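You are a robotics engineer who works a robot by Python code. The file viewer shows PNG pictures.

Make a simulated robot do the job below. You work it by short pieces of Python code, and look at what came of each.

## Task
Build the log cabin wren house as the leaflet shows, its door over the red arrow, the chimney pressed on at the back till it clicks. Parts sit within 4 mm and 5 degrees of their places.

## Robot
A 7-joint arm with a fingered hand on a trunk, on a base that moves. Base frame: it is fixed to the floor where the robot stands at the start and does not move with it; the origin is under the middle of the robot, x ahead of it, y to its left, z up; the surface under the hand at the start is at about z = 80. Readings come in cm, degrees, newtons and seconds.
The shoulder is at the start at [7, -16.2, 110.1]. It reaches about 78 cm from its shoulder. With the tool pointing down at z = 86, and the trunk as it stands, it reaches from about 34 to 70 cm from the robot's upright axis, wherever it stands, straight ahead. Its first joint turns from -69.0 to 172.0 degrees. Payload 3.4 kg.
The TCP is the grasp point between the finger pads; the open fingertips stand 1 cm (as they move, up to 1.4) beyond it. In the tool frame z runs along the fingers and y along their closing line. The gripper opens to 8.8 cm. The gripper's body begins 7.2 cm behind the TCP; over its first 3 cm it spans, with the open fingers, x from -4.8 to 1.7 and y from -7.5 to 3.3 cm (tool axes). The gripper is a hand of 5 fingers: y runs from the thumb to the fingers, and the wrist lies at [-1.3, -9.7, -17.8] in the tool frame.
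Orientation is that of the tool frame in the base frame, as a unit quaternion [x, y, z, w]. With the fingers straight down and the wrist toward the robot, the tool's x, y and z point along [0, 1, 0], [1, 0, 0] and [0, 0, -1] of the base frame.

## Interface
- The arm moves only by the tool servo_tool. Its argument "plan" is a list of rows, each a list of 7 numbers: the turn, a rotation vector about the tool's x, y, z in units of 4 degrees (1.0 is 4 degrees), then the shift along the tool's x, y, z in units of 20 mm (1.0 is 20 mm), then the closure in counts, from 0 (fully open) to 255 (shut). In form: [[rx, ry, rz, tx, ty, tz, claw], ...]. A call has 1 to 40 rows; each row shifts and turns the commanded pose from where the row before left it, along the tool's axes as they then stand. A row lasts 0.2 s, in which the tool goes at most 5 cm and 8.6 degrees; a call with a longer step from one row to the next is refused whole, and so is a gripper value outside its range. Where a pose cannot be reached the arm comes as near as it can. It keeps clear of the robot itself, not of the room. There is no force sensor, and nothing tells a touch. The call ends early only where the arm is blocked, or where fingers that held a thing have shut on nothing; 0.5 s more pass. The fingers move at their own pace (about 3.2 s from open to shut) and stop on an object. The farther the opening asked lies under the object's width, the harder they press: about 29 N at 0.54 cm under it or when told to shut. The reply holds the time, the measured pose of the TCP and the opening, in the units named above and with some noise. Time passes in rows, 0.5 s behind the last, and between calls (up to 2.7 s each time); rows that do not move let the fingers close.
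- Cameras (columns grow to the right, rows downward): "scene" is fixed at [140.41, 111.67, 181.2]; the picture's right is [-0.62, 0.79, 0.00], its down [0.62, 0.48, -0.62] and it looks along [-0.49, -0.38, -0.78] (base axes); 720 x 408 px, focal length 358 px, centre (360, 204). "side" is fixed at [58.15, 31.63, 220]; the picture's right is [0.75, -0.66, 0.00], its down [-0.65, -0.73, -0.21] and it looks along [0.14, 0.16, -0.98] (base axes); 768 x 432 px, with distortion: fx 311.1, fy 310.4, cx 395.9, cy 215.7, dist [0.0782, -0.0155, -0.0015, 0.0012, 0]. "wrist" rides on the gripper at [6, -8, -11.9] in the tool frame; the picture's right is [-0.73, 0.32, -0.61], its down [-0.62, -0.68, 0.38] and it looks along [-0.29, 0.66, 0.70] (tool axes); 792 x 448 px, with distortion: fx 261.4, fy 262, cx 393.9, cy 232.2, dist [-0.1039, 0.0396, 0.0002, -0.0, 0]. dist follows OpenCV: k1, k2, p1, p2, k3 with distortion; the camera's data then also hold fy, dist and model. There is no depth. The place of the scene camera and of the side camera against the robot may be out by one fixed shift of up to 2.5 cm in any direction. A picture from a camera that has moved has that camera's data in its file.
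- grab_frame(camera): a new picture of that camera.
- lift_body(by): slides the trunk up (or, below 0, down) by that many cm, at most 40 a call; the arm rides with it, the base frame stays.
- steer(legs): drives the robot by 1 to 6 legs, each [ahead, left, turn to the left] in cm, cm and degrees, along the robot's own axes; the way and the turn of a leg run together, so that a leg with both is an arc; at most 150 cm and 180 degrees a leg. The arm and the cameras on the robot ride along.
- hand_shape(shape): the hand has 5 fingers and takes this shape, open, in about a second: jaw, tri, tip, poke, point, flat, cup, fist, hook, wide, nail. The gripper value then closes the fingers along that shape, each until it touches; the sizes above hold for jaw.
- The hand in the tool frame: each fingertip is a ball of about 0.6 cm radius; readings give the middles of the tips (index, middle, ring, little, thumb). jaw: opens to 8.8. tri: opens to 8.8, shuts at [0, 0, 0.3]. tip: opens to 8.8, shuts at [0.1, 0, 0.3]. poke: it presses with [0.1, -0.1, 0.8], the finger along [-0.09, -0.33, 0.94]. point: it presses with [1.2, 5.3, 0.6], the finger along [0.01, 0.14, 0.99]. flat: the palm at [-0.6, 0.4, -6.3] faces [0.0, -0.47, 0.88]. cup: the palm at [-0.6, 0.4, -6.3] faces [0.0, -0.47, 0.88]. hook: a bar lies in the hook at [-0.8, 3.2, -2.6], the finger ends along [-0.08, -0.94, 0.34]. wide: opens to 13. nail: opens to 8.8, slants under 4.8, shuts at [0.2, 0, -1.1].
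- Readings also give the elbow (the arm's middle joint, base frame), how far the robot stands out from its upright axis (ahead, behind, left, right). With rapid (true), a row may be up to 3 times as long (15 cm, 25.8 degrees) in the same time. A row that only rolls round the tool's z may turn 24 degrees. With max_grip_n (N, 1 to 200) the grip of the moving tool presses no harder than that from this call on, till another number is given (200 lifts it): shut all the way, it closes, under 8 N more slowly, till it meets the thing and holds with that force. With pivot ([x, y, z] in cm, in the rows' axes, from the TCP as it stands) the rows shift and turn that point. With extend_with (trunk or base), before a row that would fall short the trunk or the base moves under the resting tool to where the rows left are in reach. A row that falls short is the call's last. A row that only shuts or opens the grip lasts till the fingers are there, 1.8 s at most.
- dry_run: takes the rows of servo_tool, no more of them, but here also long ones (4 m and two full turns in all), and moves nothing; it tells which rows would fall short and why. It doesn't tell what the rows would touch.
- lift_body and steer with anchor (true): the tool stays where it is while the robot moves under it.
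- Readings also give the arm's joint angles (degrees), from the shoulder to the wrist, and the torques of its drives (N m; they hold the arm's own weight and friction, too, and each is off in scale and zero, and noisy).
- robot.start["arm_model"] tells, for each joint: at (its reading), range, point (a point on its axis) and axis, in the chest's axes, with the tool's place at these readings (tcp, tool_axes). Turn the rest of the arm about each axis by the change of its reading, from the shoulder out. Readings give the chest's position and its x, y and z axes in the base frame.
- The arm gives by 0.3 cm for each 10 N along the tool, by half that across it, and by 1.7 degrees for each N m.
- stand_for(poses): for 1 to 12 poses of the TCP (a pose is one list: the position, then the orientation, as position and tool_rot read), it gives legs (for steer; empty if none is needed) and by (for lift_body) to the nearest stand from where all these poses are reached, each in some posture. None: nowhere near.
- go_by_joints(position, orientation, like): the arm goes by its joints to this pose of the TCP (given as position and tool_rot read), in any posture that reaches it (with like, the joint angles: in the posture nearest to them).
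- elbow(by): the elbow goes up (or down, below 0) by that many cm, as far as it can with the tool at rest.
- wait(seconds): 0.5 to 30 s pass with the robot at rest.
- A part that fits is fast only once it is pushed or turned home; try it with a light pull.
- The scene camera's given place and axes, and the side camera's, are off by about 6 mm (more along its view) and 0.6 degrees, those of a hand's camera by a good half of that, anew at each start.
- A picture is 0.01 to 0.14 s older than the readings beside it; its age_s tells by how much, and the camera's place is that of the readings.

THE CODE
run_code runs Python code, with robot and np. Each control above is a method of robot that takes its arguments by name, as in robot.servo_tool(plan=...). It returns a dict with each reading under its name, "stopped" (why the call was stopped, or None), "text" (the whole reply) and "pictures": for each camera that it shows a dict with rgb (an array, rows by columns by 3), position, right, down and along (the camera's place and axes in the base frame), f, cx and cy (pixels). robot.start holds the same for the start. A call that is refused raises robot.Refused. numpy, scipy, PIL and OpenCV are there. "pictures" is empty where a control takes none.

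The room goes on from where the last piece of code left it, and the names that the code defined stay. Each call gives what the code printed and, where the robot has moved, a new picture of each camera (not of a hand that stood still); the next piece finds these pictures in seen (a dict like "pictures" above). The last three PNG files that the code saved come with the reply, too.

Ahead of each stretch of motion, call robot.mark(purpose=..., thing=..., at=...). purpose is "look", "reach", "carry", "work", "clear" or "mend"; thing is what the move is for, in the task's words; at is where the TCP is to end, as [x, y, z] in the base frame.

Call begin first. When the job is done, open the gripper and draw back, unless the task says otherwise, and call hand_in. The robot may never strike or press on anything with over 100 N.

Request:
begin()

```text
The code runs in /workdir/runs/start0.
time: 0.0
position: [35.13, 12.06, 98.39]
tool_rot: [0.707, 0.707, -0.001, -0.001]
gripper_width: 8.75
shape: jaw
fingertips: [[0.51, 4.97, 0.19], [-0.84, 5.09, 0.27], [-2.29, 5.03, 0.01], [-3.59, 4.8, -1.65], [-0.03, -5.08, 0.13]]
joint angles: [125.1, -2.8, -102.0, 121.2, -97.9, 80.8, -55.2]
joint torques: [10.9, 2.87, 5.81, -1.62, -0.63, 0.3, -0.12]
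elbow: [32.39, -11.86, 127.24]
trunk travel left (down, up): [-58.7, 35.3]
robot x, y, heading: [-0.26, 0.31, 0.2]
stands out: [41.5, 26.1, 26.1, 26.1]
chest position: [0.01, 0.05, 110.08]
chest axes: [[1.0, 0.0, -0.0006], [0.0, 1.0, 0.0004], [0.0006, -0.0004, 1.0]]
at 0 s; pictures: scene, wrist, side
```

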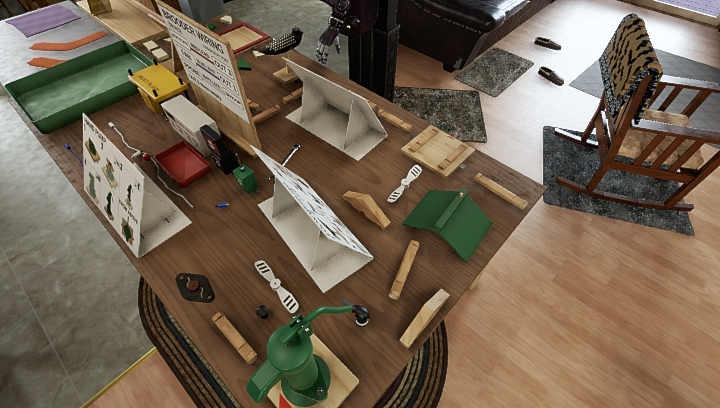

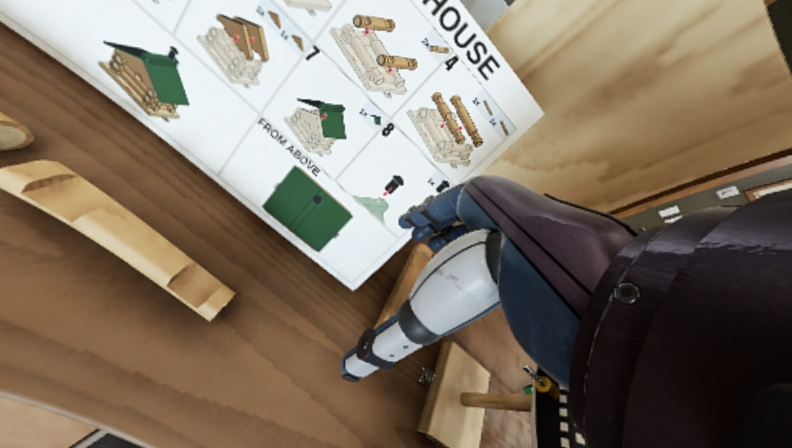

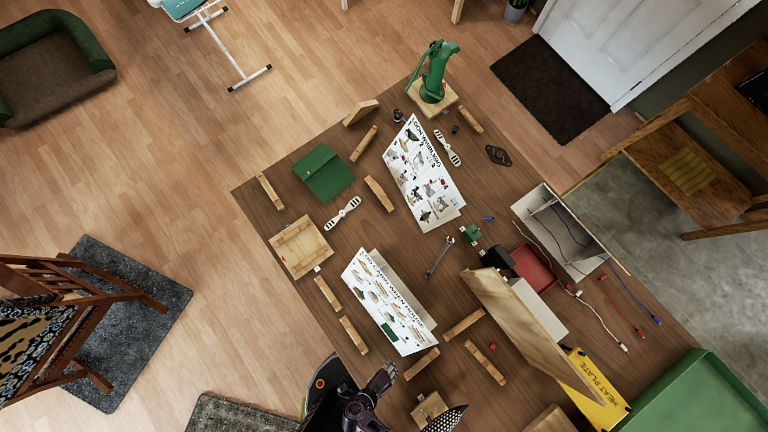

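```python
import cv2, json
from PIL import Image
print(robot.start.keys())
print(robot.start['text'])
print(robot.start['arm_model'])
for k,p in robot.start['pictures'].items():
    print(k,{a:b for a,b in p.items() if a!='rgb'})
def crop(p,x0,y0,x1,y1,s,name):
    im=p['rgb'] if isinstance(p,dict) else p
    c=cv2.resize(im[y0:y1,x0:x1],None,fx=s,fy=s,interpolation=cv2.INTER_CUBIC)
    Image.fromarray(c).save(name)
P0=robot.start['pictures']
crop(P0['side'],220,90,520,432,4,'a.png')
crop(P0['scene'],220,30,560,370,4,'b.png')
crop(P0['wrist'],0,0,560,320,2.6,'c.png')
```

```text
dict_keys(['stopped', 'text', 'time', 'position', 'tool_rot', 'gripper_width', 'shape', 'fingertips', 'joint angles', 'joint torques', 'elbow', 'trunk travel left (down, up)', 'robot x, y, heading', 'stands out', 'chest position', 'chest axes', 'pictures', 'arm_model'])
time: 0.0
position: [35.13, 12.06, 98.39]
tool_rot: [0.707, 0.707, -0.001, -0.001]
gripper_width: 8.75
shape: jaw
fingertips: [[0.51, 4.97, 0.19], [-0.84, 5.09, 0.27], [-2.29, 5.03, 0.01], [-3.59, 4.8, -1.65], [-0.03, -5.08, 0.13]]
joint angles: [125.1, -2.8, -102.0, 121.2, -97.9, 80.8, -55.2]
joint torques: [10.9, 2.87, 5.81, -1.62, -0.63, 0.3, -0.12]
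elbow: [32.39, -11.86, 127.24]
trunk travel left (down, up): [-58.7, 35.3]
robot x, y, heading: [-0.26, 0.31, 0.2]
stands out: [41.5, 26.1, 26.1, 26.1]
chest position: [0.01, 0.05, 110.08]
chest axes: [[1.0, 0.0, -0.0006], [0.0, 1.0, 0.0004], [0.0006, -0.0004, 1.0]]
{'at': [125.08, -2.78, -102.05, 121.17, -97.88, 80.78, -55.19], 'range': [[-66.0, 170.0], [-23.0, 147.0], [-147.0, 147.0], [2.0, 144.0], [-164.0, 164.0], [-81.0, 81.0], [-172.0, 172.0]], 'point': [[6.94, -9.46, 0.01], [6.94, -16.12, 0.01], [14.51, -15.66, 5.34], [32.41, -11.82, 17.2], [31.57, -3.49, 14.4], [25.29, 10.89, 6.11], [28.6, 10.89, 1.71]], 'axis': [[0.0, -1.0, 0.0004], [0.5753, -0.0004, -0.818], [0.817, 0.0488, 0.5746], [-0.5709, 0.2089, 0.794], [-0.3534, 0.8104, -0.4673], [-0.6558, -0.5709, -0.494], [0.6019, -0.0003, -0.7986]], 'slides': [False, False, False, False, False, False, False], 'tcp': [34.98, 12.15, -11.68], 'tool_axes': [[0.0002, 1.0, -0.0003], [1.0, -0.0002, 0.0001], [0.0001, -0.0003, -1.0]]}
scene {'position': array([140.41, 111.67, 181.2 ]), 'right': array([-0.6183,  0.7859,  0.    ]), 'down': array([ 0.6151,  0.484 , -0.6224]), 'along': array([-0.4891, -0.3848, -0.7827]), 'f': 358.2, 'cx': 360.0, 'cy': 204.0, 'age_s': 0.05}
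wrist {'position': array([ 27.23,  18.02, 110.12]), 'right': array([ 0.324 , -0.7264,  0.6061]), 'down': array([-0.6822, -0.6233, -0.3823]), 'along': array([ 0.6555, -0.2896, -0.6975]), 'f': 261.4, 'cx': 393.9, 'cy': 232.2, 'fy': 262.0, 'dist': array([-0.1039,  0.0396,  0.0002, -0.    ,  0.    ]), 'model': 'radial', 'age_s': 0.051}
side {'position': array([ 58.15,  31.63, 220.  ]), 'right': array([ 0.7484, -0.6633,  0.    ]), 'down': array([-0.6478, -0.7309, -0.2146]), 'along': array([ 0.1424,  0.1606, -0.9767]), 'f': 311.1, 'cx': 395.9, 'cy': 215.7, 'fy': 310.4, 'dist': array([ 0.0782, -0.0155, -0.0015,  0.0012,  0.    ]), 'model': 'radial', 'age_s': 0.04}
at 0 s; pictures: a.png, b.png, c.png
```

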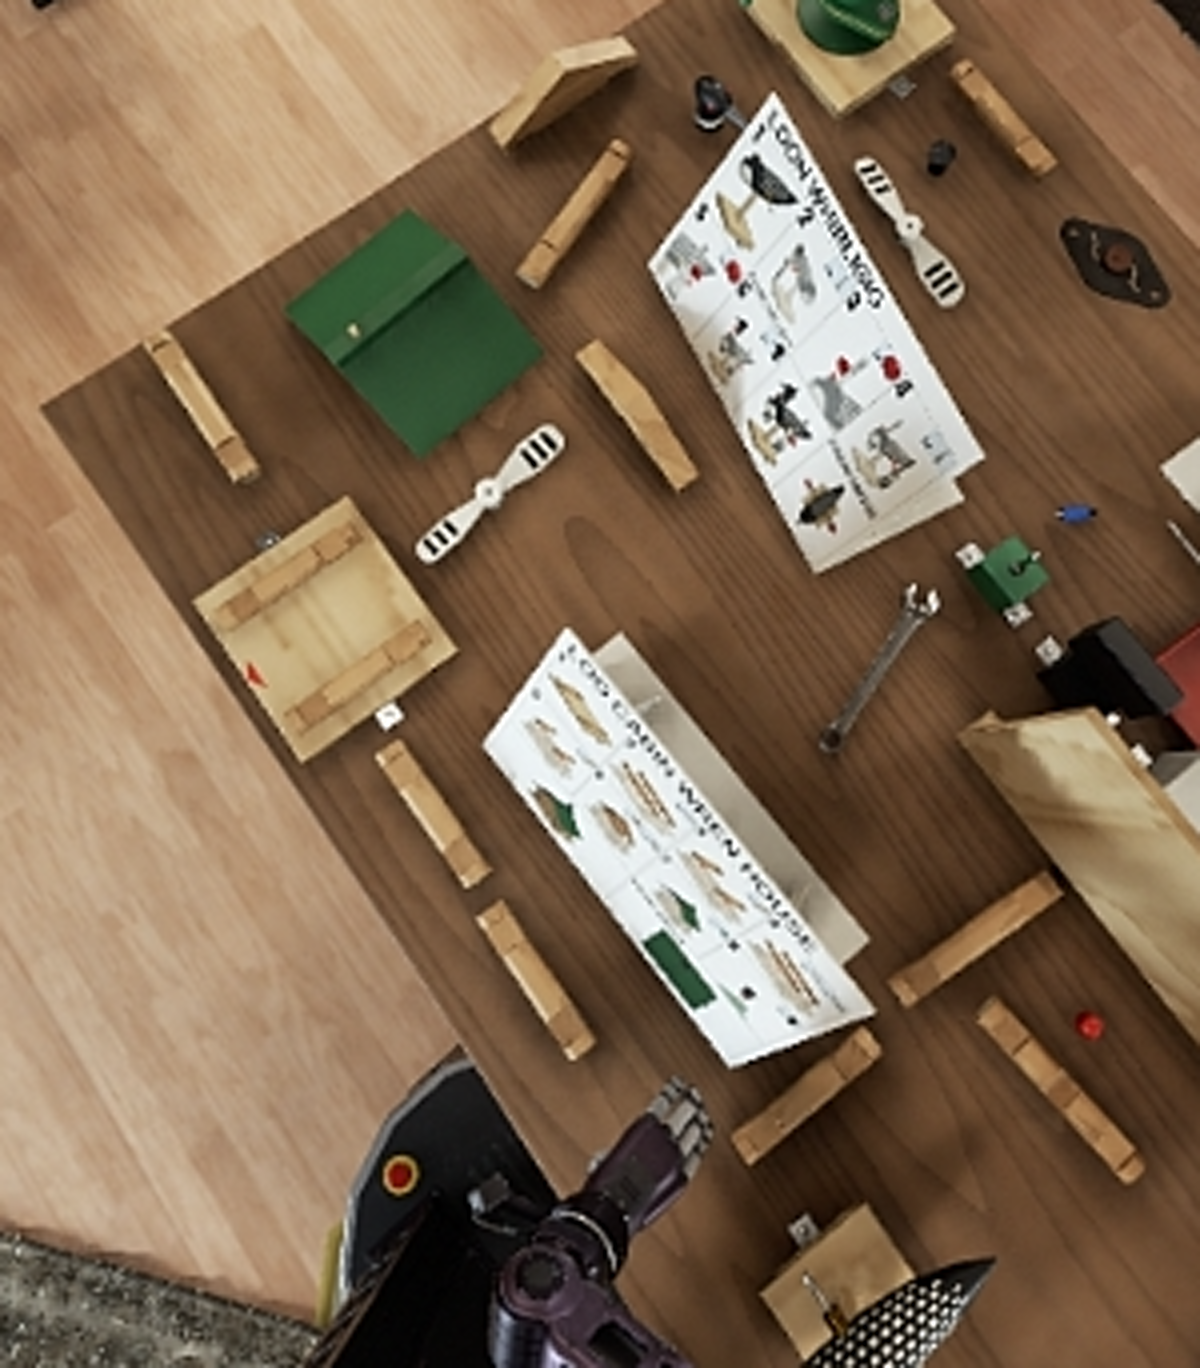

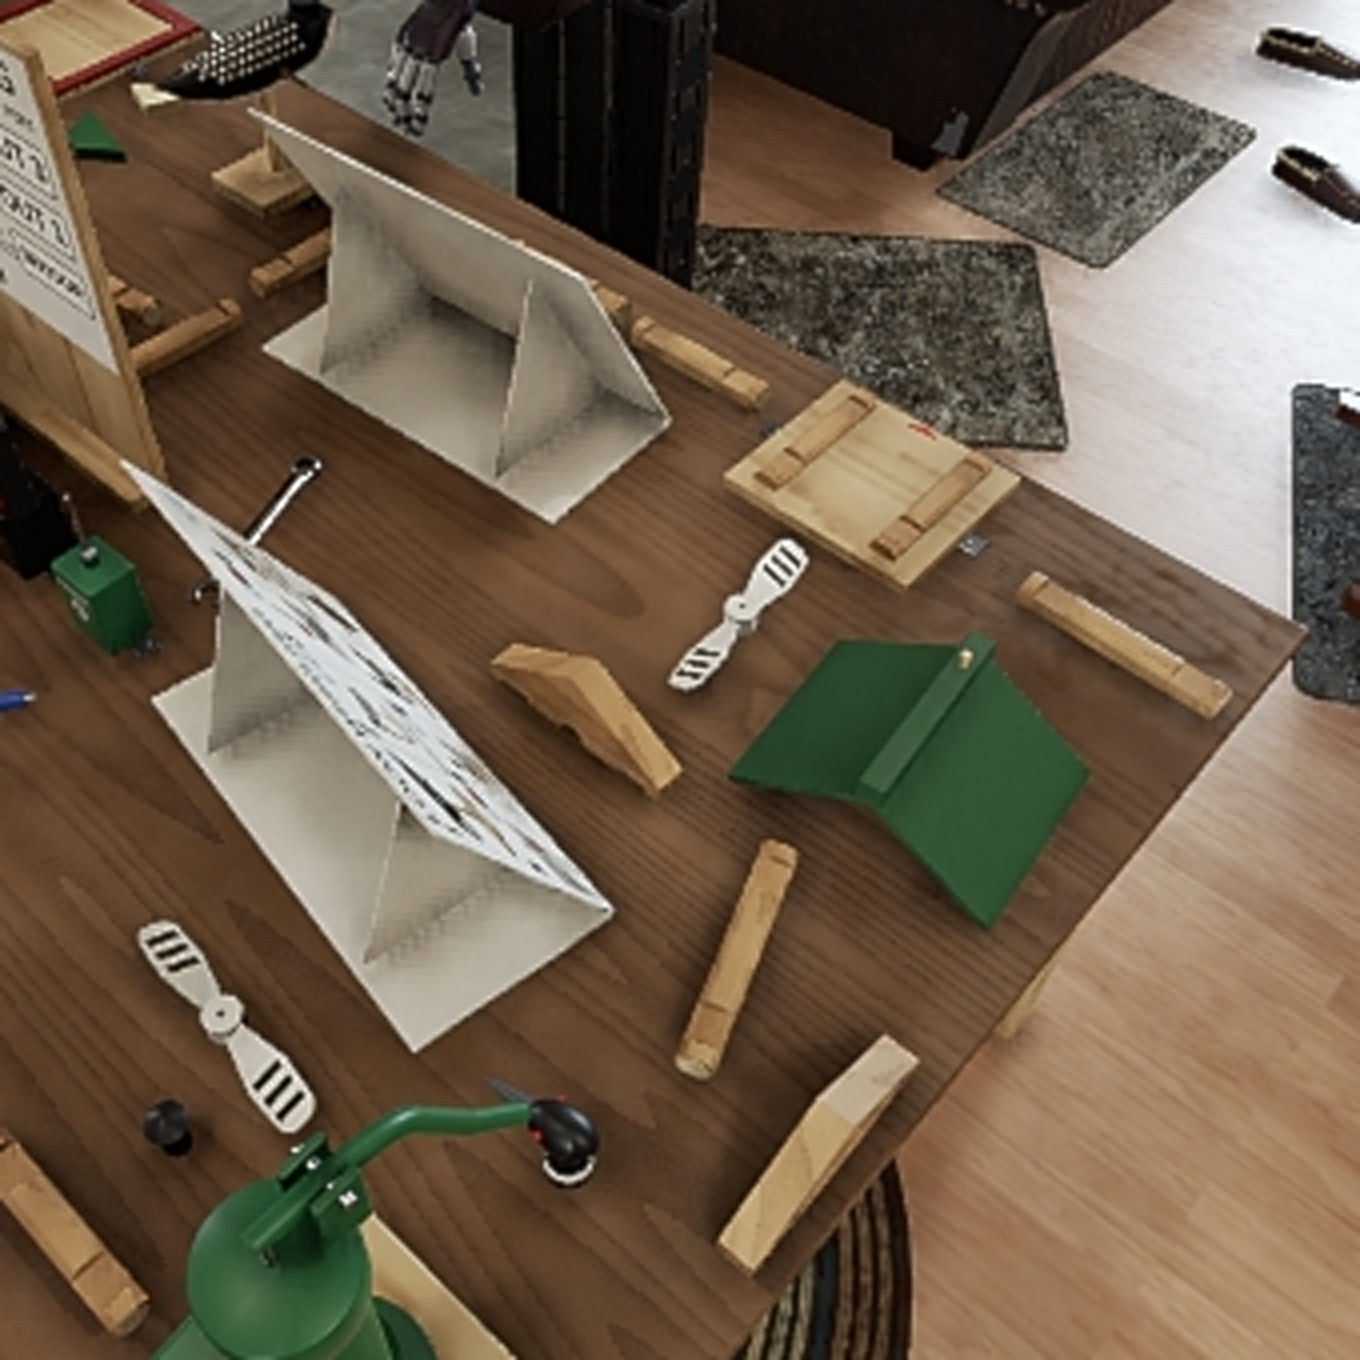

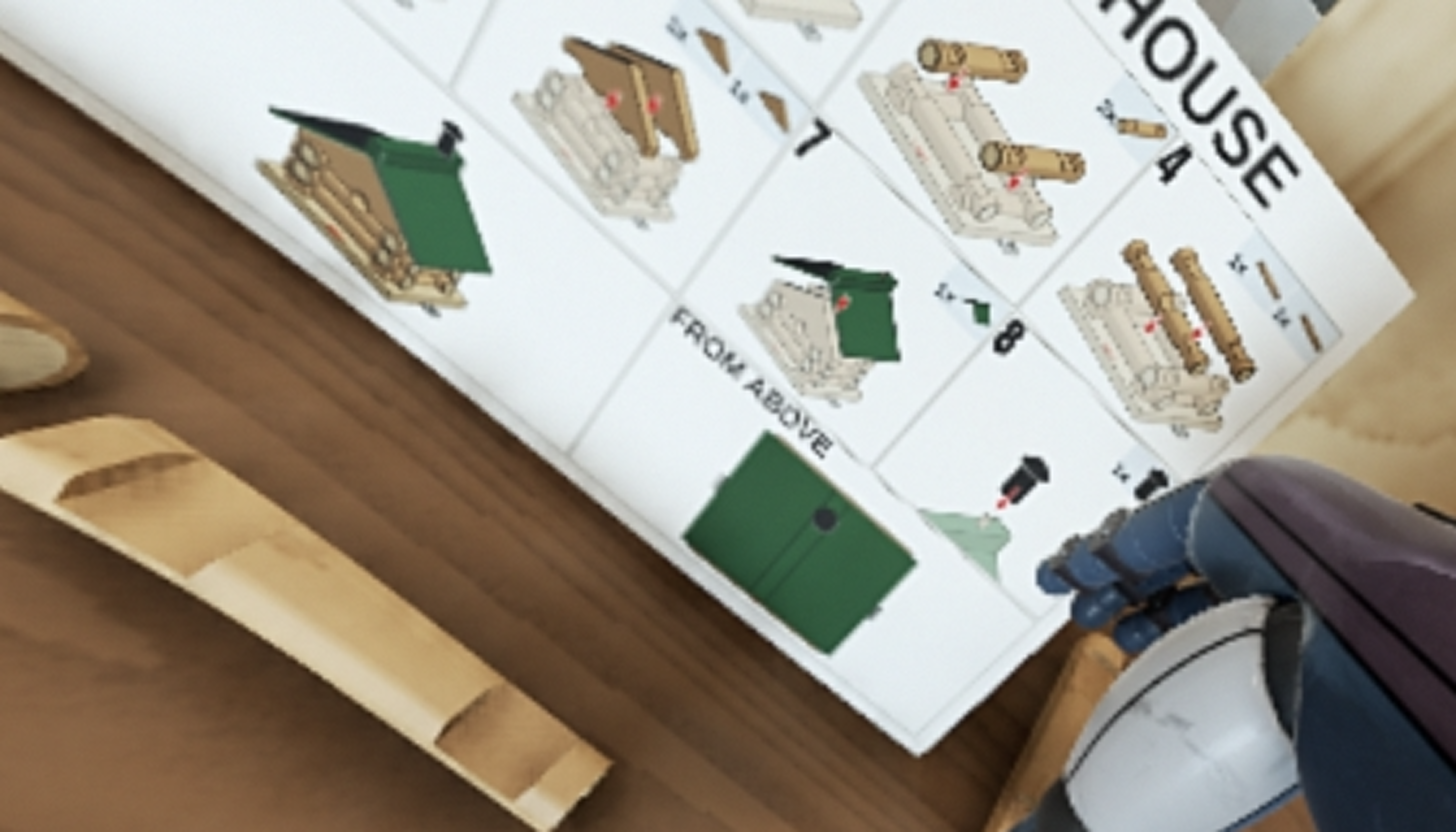

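```python
from scipy.spatial.transform import Rotation as Rot
def Kof(p):
    return np.array([[p['f'],0,p['cx']],[0,p.get('fy',p['f']),p['cy']],[0,0,1.]])
def Dof(p):
    return np.array(p.get('dist',np.zeros(5)),float)
def Rof(p):
    return np.array([p['right'],p['down'],p['along']],float)
def proj(p,X):
    X=np.atleast_2d(np.array(X,float))
    c=(X-np.array(p['position']))@Rof(p).T
    x=c[:,0]/c[:,2];y=c[:,1]/c[:,2]
    k1,k2,p1,p2,k3=Dof(p);r2=x*x+y*y
    d=1+k1*r2+k2*r2**2+k3*r2**3
    xd=x*d+2*p1*x*y+p2*(r2+2*x*x);yd=y*d+p1*(r2+2*y*y)+2*p2*x*y
    K=Kof(p)
    uv=np.stack([K[0,0]*xd+K[0,2],K[1,1]*yd+K[1,2]],1)
    uv[c[:,2]<=0.1]=-1e4
    return uv
def ray(p,uv):
    uv=np.atleast_2d(np.array(uv,float))
    n=cv2.undistortPointsIter(uv.reshape(-1,1,2),Kof(p),Dof(p),None,None,(cv2.TERM_CRITERIA_COUNT|cv2.TERM_CRITERIA_EPS,100,1e-9)).reshape(-1,2)
    d=np.c_[n,np.ones(len(n))]@Rof(p)
    return d/np.linalg.norm(d,axis=1,keepdims=True)
def onz(p,uv,z):
    d=ray(p,uv);o=np.array(p['position'])
    t=(z-o[2])/d[:,2]
    return o+d*t[:,None]
def tri(obs):
    A=np.zeros((3,3));b=np.zeros(3)
    for p,uv in obs:
        d=ray(p,uv)[0];M=np.eye(3)-np.outer(d,d);A+=M;b+=M@np.array(p['position'])
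    X=np.linalg.solve(A,b)
    res=[np.linalg.norm((np.eye(3)-np.outer(ray(p,uv)[0],ray(p,uv)[0]))@(X-np.array(p['position']))) for p,uv in obs]
    return X.round(2),np.round(res,2)
def avg(cam,n=6):
    ps=[robot.grab_frame(camera=cam)['pictures'][cam] for i in range(n)]
    p=dict(ps[-1]);p['rgb']=np.clip(np.mean([q['rgb'].astype(float) for q in ps],0)+.5,0,255).astype(np.uint8)
    for k in ['position','right','down','along']:
        p[k]=np.mean([q[k] for q in ps],0)
    return p
def ortho(p,x0,x1,y0,y1,z,s,name=None,grid=5,lab=True):
    # picture: up = +x, left = +y
    H=int((x1-x0)*s);W=int((y1-y0)*s)
    xs=x1-(np.arange(H)+.5)/s;ys=y1-(np.arange(W)+.5)/s
    X,Y=np.meshgrid(xs,ys,indexing='ij')
    uv=proj(p,np.c_[X.ravel(),Y.ravel(),np.full(X.size,z)]).reshape(H,W,2).astype(np.float32)
    im=cv2.remap(p['rgb'],uv[...,0]-PO,uv[...,1]-PO,cv2.INTER_CUBIC)
    if grid:
        ov=im.copy()
        for x in np.arange(np.ceil(x0/grid)*grid,x1,grid):
            r=int((x1-x)*s);cv2.line(ov,(0,r),(W,r),(0,255,255),1)
        for y in np.arange(np.ceil(y0/grid)*grid,y1,grid):
            c=int((y1-y)*s);cv2.line(ov,(c,0),(c,H),(0,255,255),1)
        im=cv2.addWeighted(ov,.3,im,.7,0)
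        for x in np.arange(np.ceil(x0/grid)*grid,x1,grid):
            r=int((x1-x)*s);cv2.putText(im,'%g'%x,(2,r-2),0,.45,(255,255,0),1)
        for y in np.arange(np.ceil(y0/grid)*grid,y1,grid):
            c=int((y1-y)*s);cv2.putText(im,'%g'%y,(c+2,12),0,.45,(255,255,0),1)
    if name: Image.fromarray(im).save(name)
    return im
PO=0.5
r=robot.grab_frame(camera='side');print(r['text'])
S0=avg('side',8);C0=avg('scene',8);W0=avg('wrist',8)
print(robot.grab_frame(camera='side')['text'])
ortho(S0,15,125,-25,105,81,11,'a.png',10);ortho(C0,15,125,-25,105,81,11,'b.png',10)
```

```text
taken
taken
at 0 s; pictures: a.png, b.png
```

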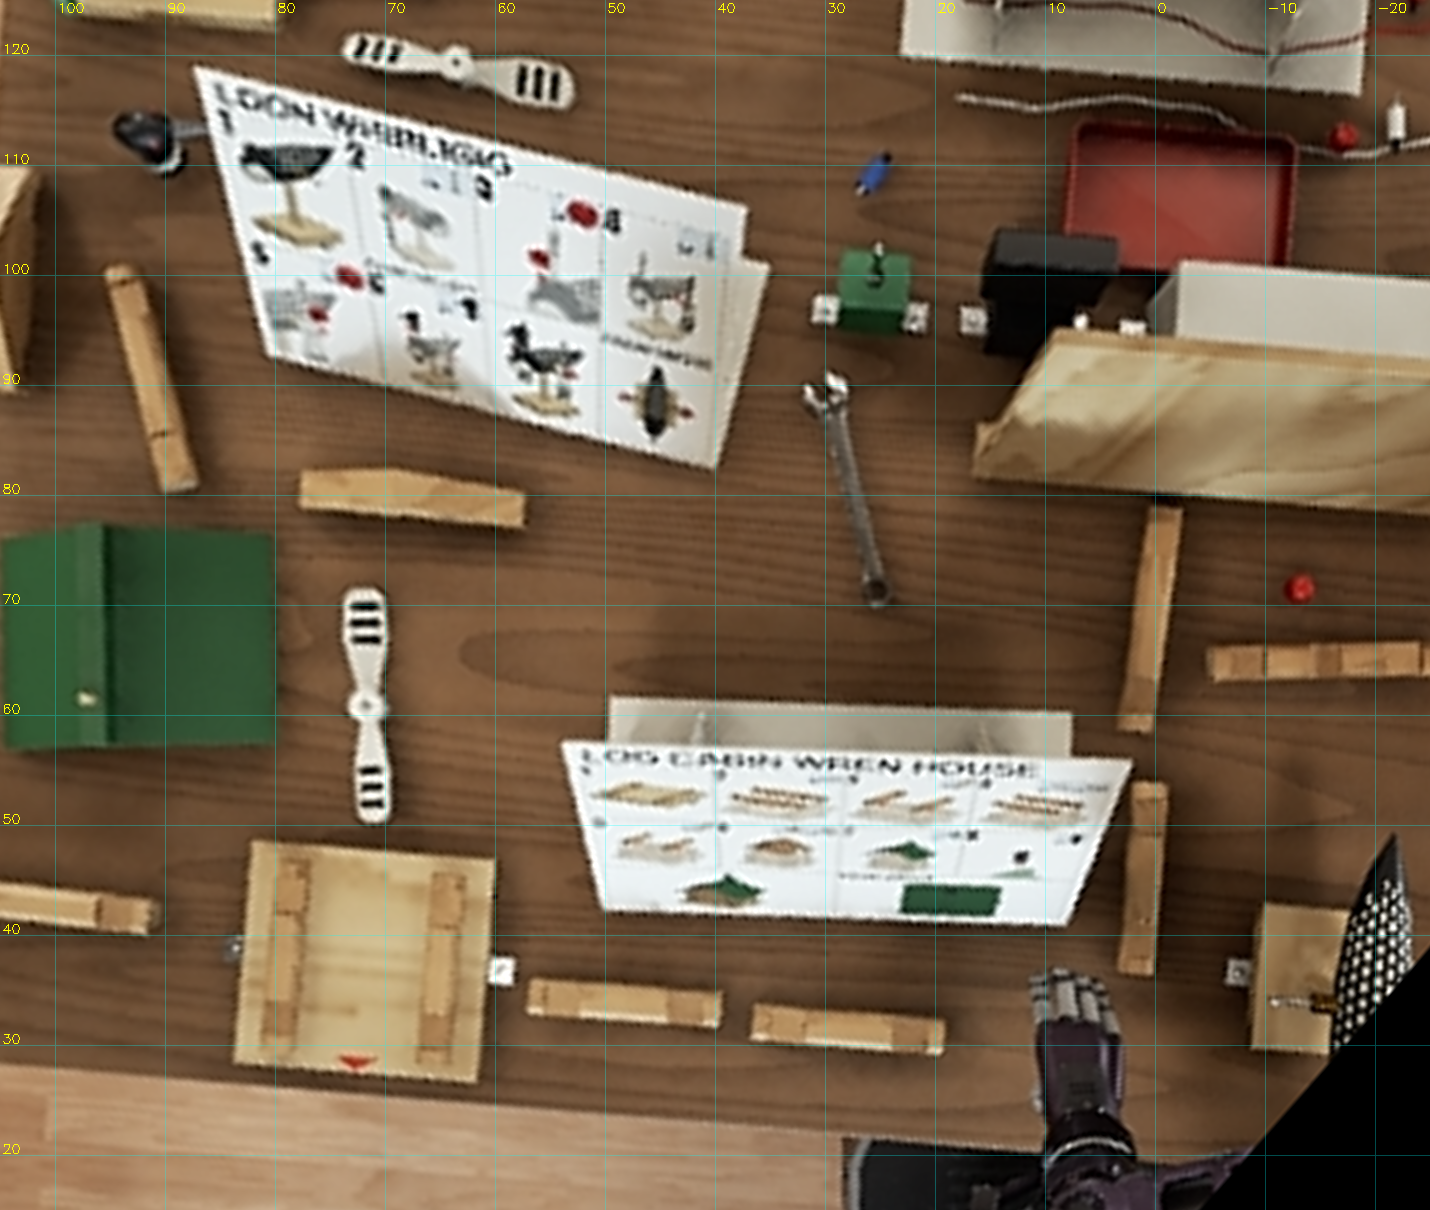

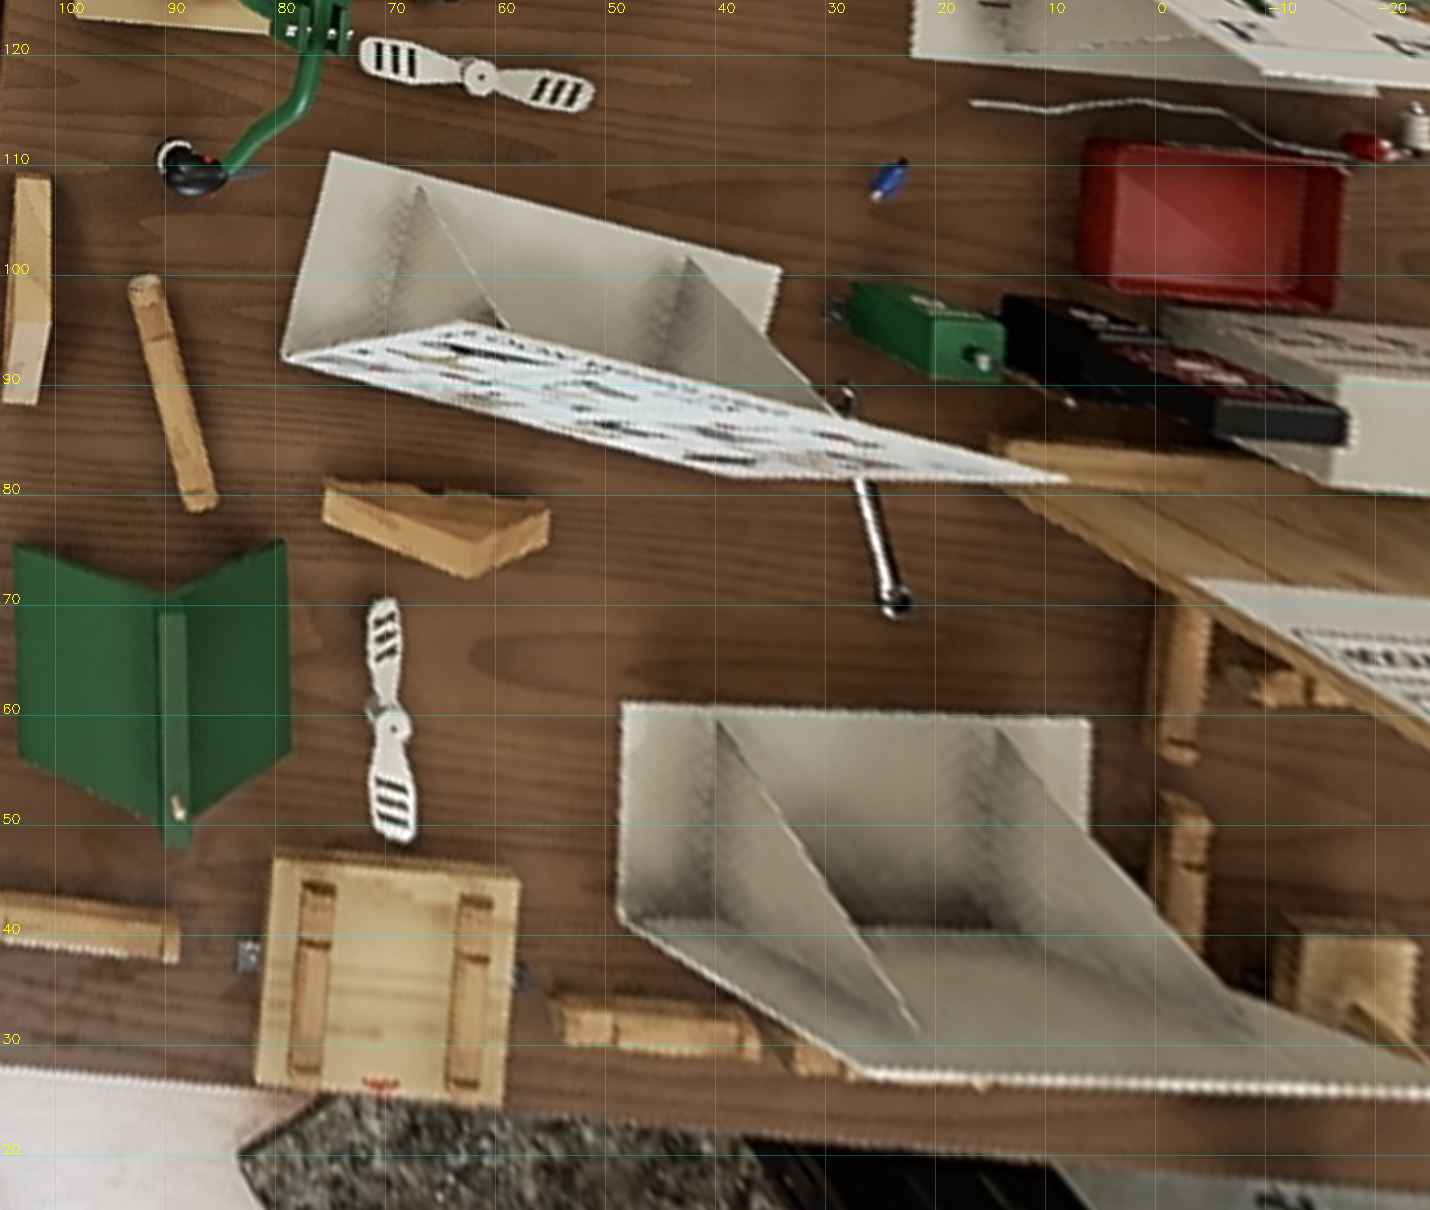

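```python
ortho(S0,15,160,-60,130,80,7.5,'a.png',10)
a=ortho(S0,-120,300,-130,330,0,2,None,50);b=ortho(C0,-120,300,-130,330,0,2,None,50)
Image.fromarray(np.hstack([a,b])).save('b.png')
ortho(C0,15,160,-60,130,80,7.5,'c.png',10)
```

```text
at 0 s; pictures: a.png, b.png, c.png
```

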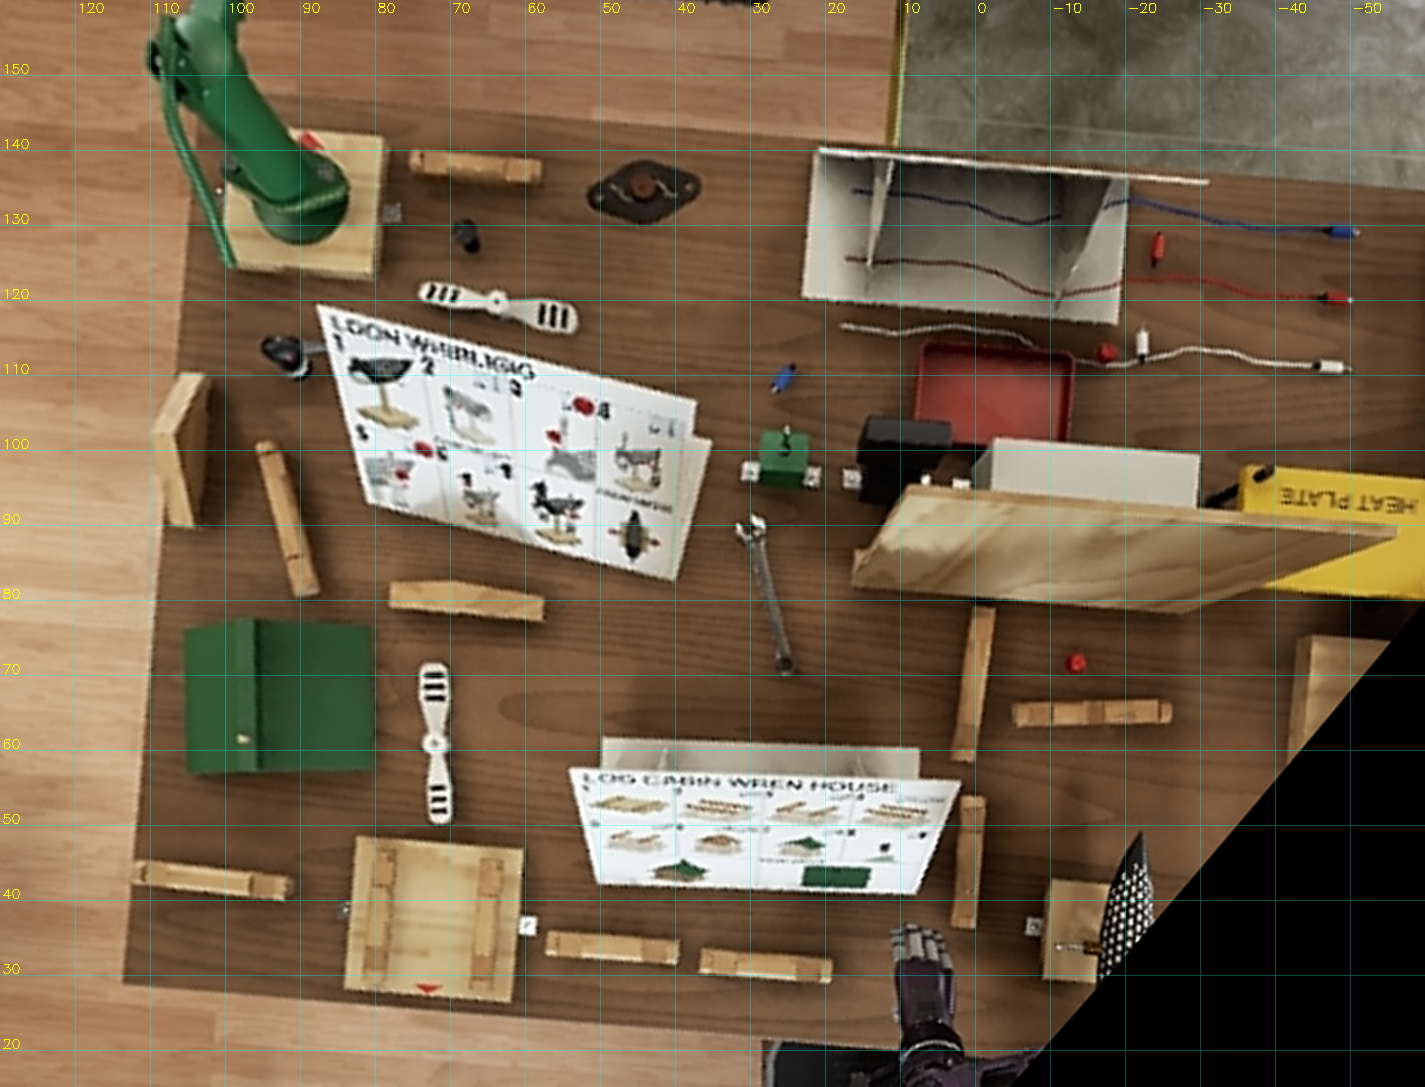

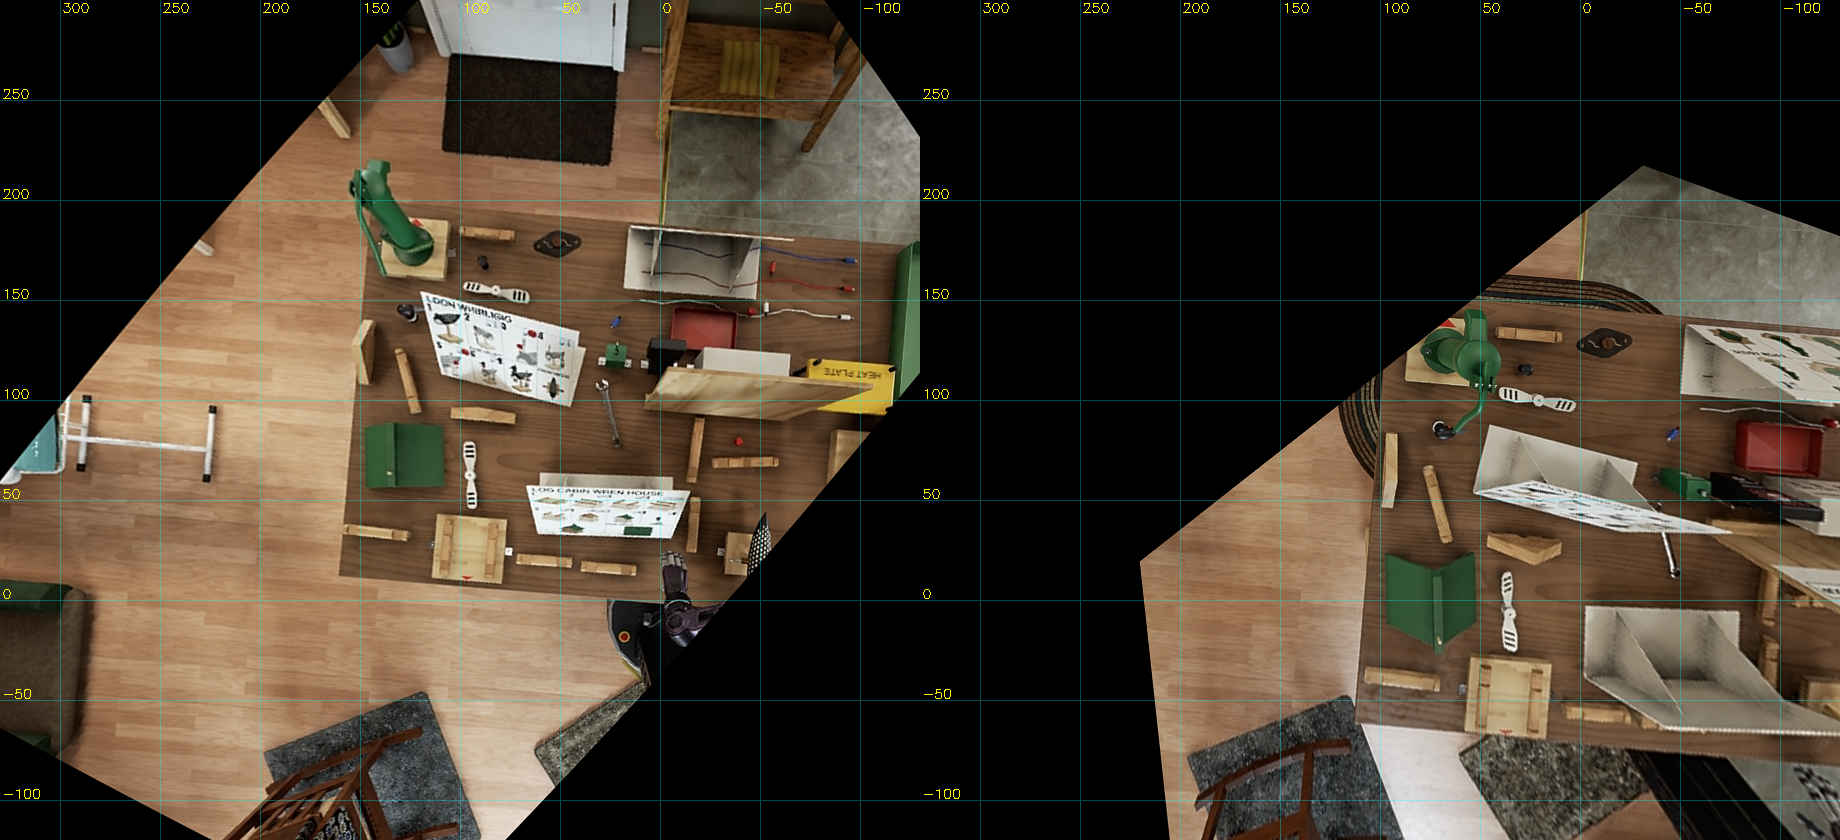

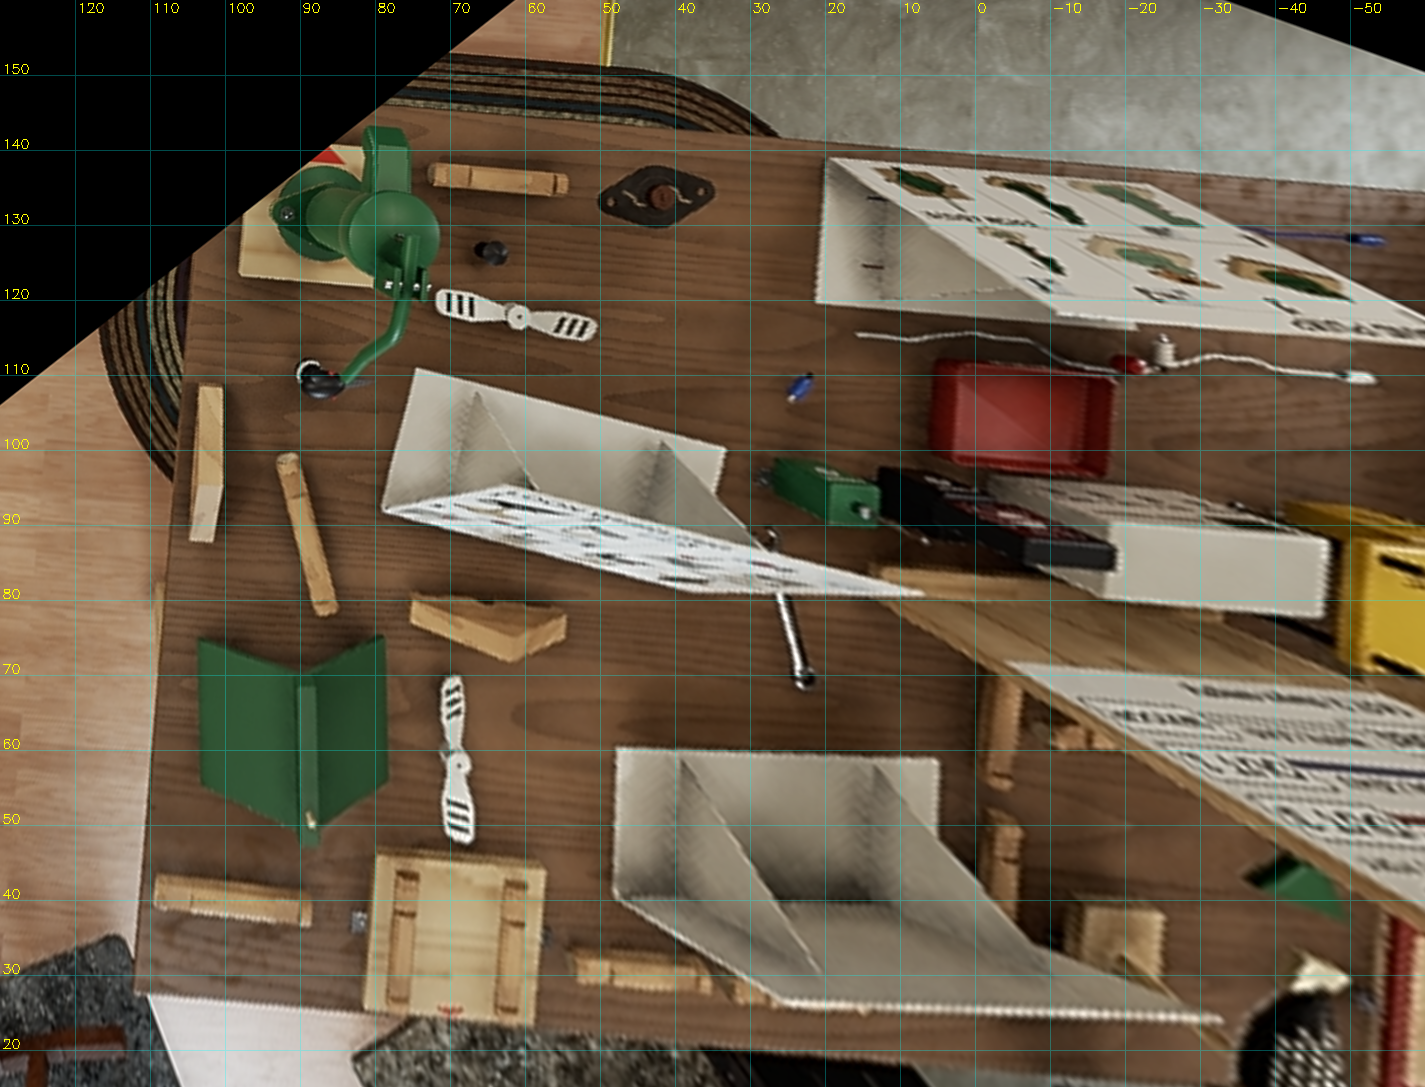

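```python
def planeview(p,O,U,V,W,H,s,name=None):
    O,U,V=map(lambda a:np.array(a,float),(O,U,V))
    a,b=np.meshgrid((np.arange(int(W*s))+.5)/s,(np.arange(int(H*s))+.5)/s)
    X=O+a.reshape(-1,1)*U+b.reshape(-1,1)*V
    uv=proj(p,X).reshape(a.shape+(2,)).astype(np.float32)
    im=cv2.remap(p['rgb'],uv[...,0]-PO,uv[...,1]-PO,cv2.INTER_LANCZOS4)
    if name: Image.fromarray(im).save(name)
    return im
TR=tri([(S0,(220+876/4,90+1014/4)),(C0,(220+249/4,30+110/4)),(W0,(544,113))]);print(TR)
TL=tri([(S0,(220+567/4,90+627/4)),(C0,(220+585/4,30+275/4))]);print(TL)
BL=tri([(S0,(220+482/4,90+744/4)),(C0,(220+670/4,30+422/4))]);print(BL)
BR=tri([(S0,(220+731/4,90+1068/4)),(W0,(353.5,290))]);print(BR)
print(onz(W0,[(353.5,290),(0,19)],80.3))
BRw,BLw=onz(W0,[(353.5,290),(0,19)],80.3)
U=(BRw-BLw);U/=np.linalg.norm(U)
d=ray(W0,(544,113))[0];o=W0['position'];t=((BRw-o)@U)/(d@U);TRw=o+t*d;print(TRw)
V=BRw-TRw;Hh=np.linalg.norm(V);V/=Hh;print(Hh)
planeview(W0,TRw-42*U,U,V,42,Hh,36,'a.png')
LEAF=(TRw-42*U,U,V,42,Hh)
planeview(S0,TL[0],U,V,42,Hh,25,'b.png')
```

```text
(array([ 56.09,   7.28, 107.07]), array([0.23, 0.78, 0.64]))
(array([ 57.73,  49.46, 108.42]), array([0.12, 0.12]))
(array([42.76, 49.84, 82.43]), array([0.36, 0.36]))
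(array([41.22,  8.36, 83.08]), array([0.05, 0.05]))
[[42.6514087   7.30656029 80.3       ]
 [43.9430171  47.6665827  80.3       ]]
[ 57.90664296   6.81835965 106.22931507]
30.088035700065976
at 0 s; pictures: a.png, b.png
```

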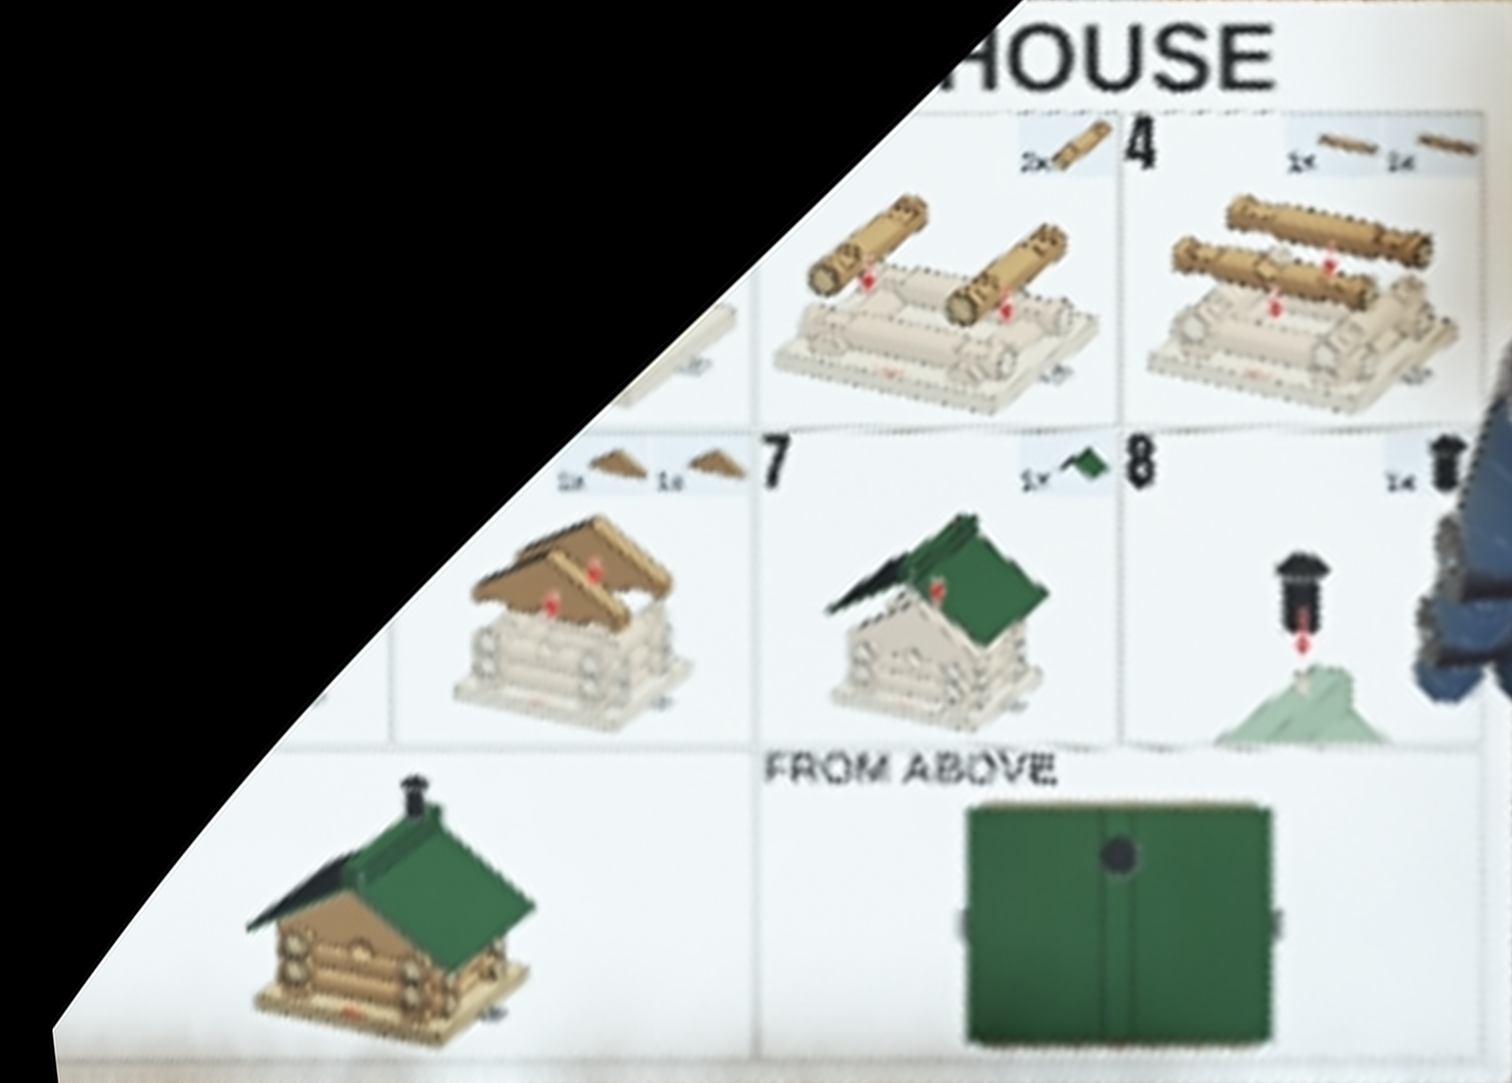

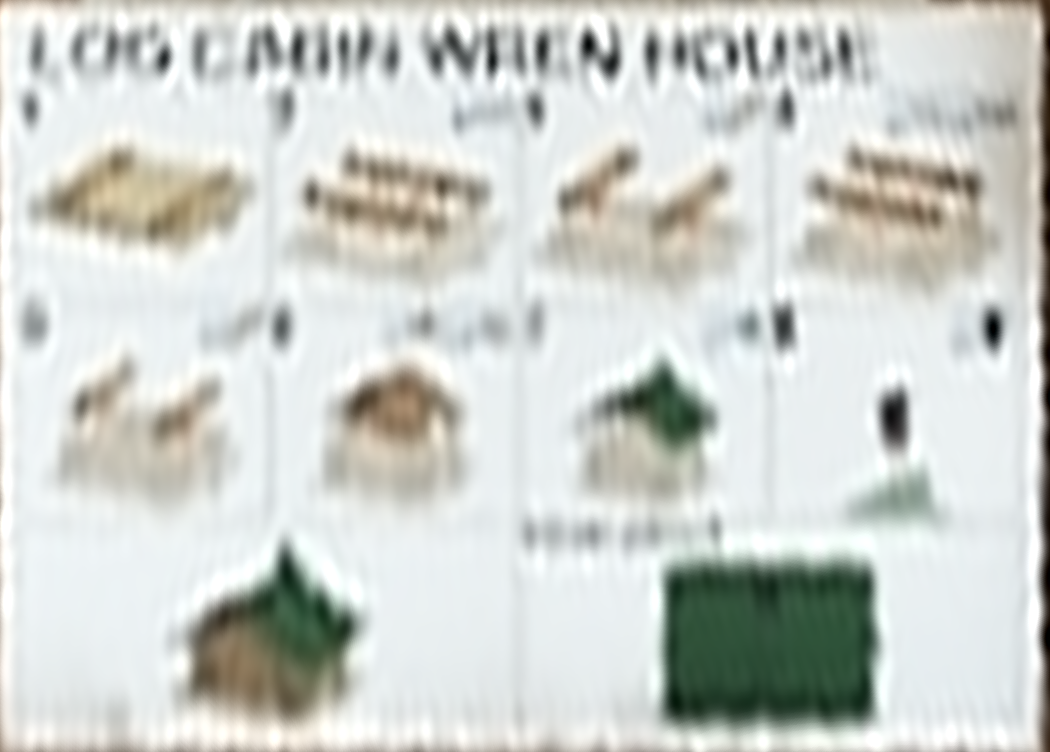

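```python
ortho(W0,24,44,14,46,82.5,45,'a.png',2)
def tile(p,boxes,s):
    ims=[cv2.resize(p['rgb'][y-h:y+h,x-h:x+h],None,fx=s,fy=s,interpolation=cv2.INTER_LANCZOS4) for x,y,h in boxes]
    return ims
ims=tile(C0,[(366,210,35),(425,317,35),(404,270,35),(235,338,35),(500,190,35),(438,152,35)],8)
Image.fromarray(np.vstack([np.hstack(ims[:3]),np.hstack(ims[3:])])).save('b.png')
ims=tile(S0,[(485,362,35),(463,325,35),(421,364,35),(300,248,35),(270,192,35),(362,130,35)],8)
Image.fromarray(np.vstack([np.hstack(ims[:3]),np.hstack(ims[3:])])).save('c.png')
```

```text
at 0 s; pictures: a.png, b.png, c.png
```

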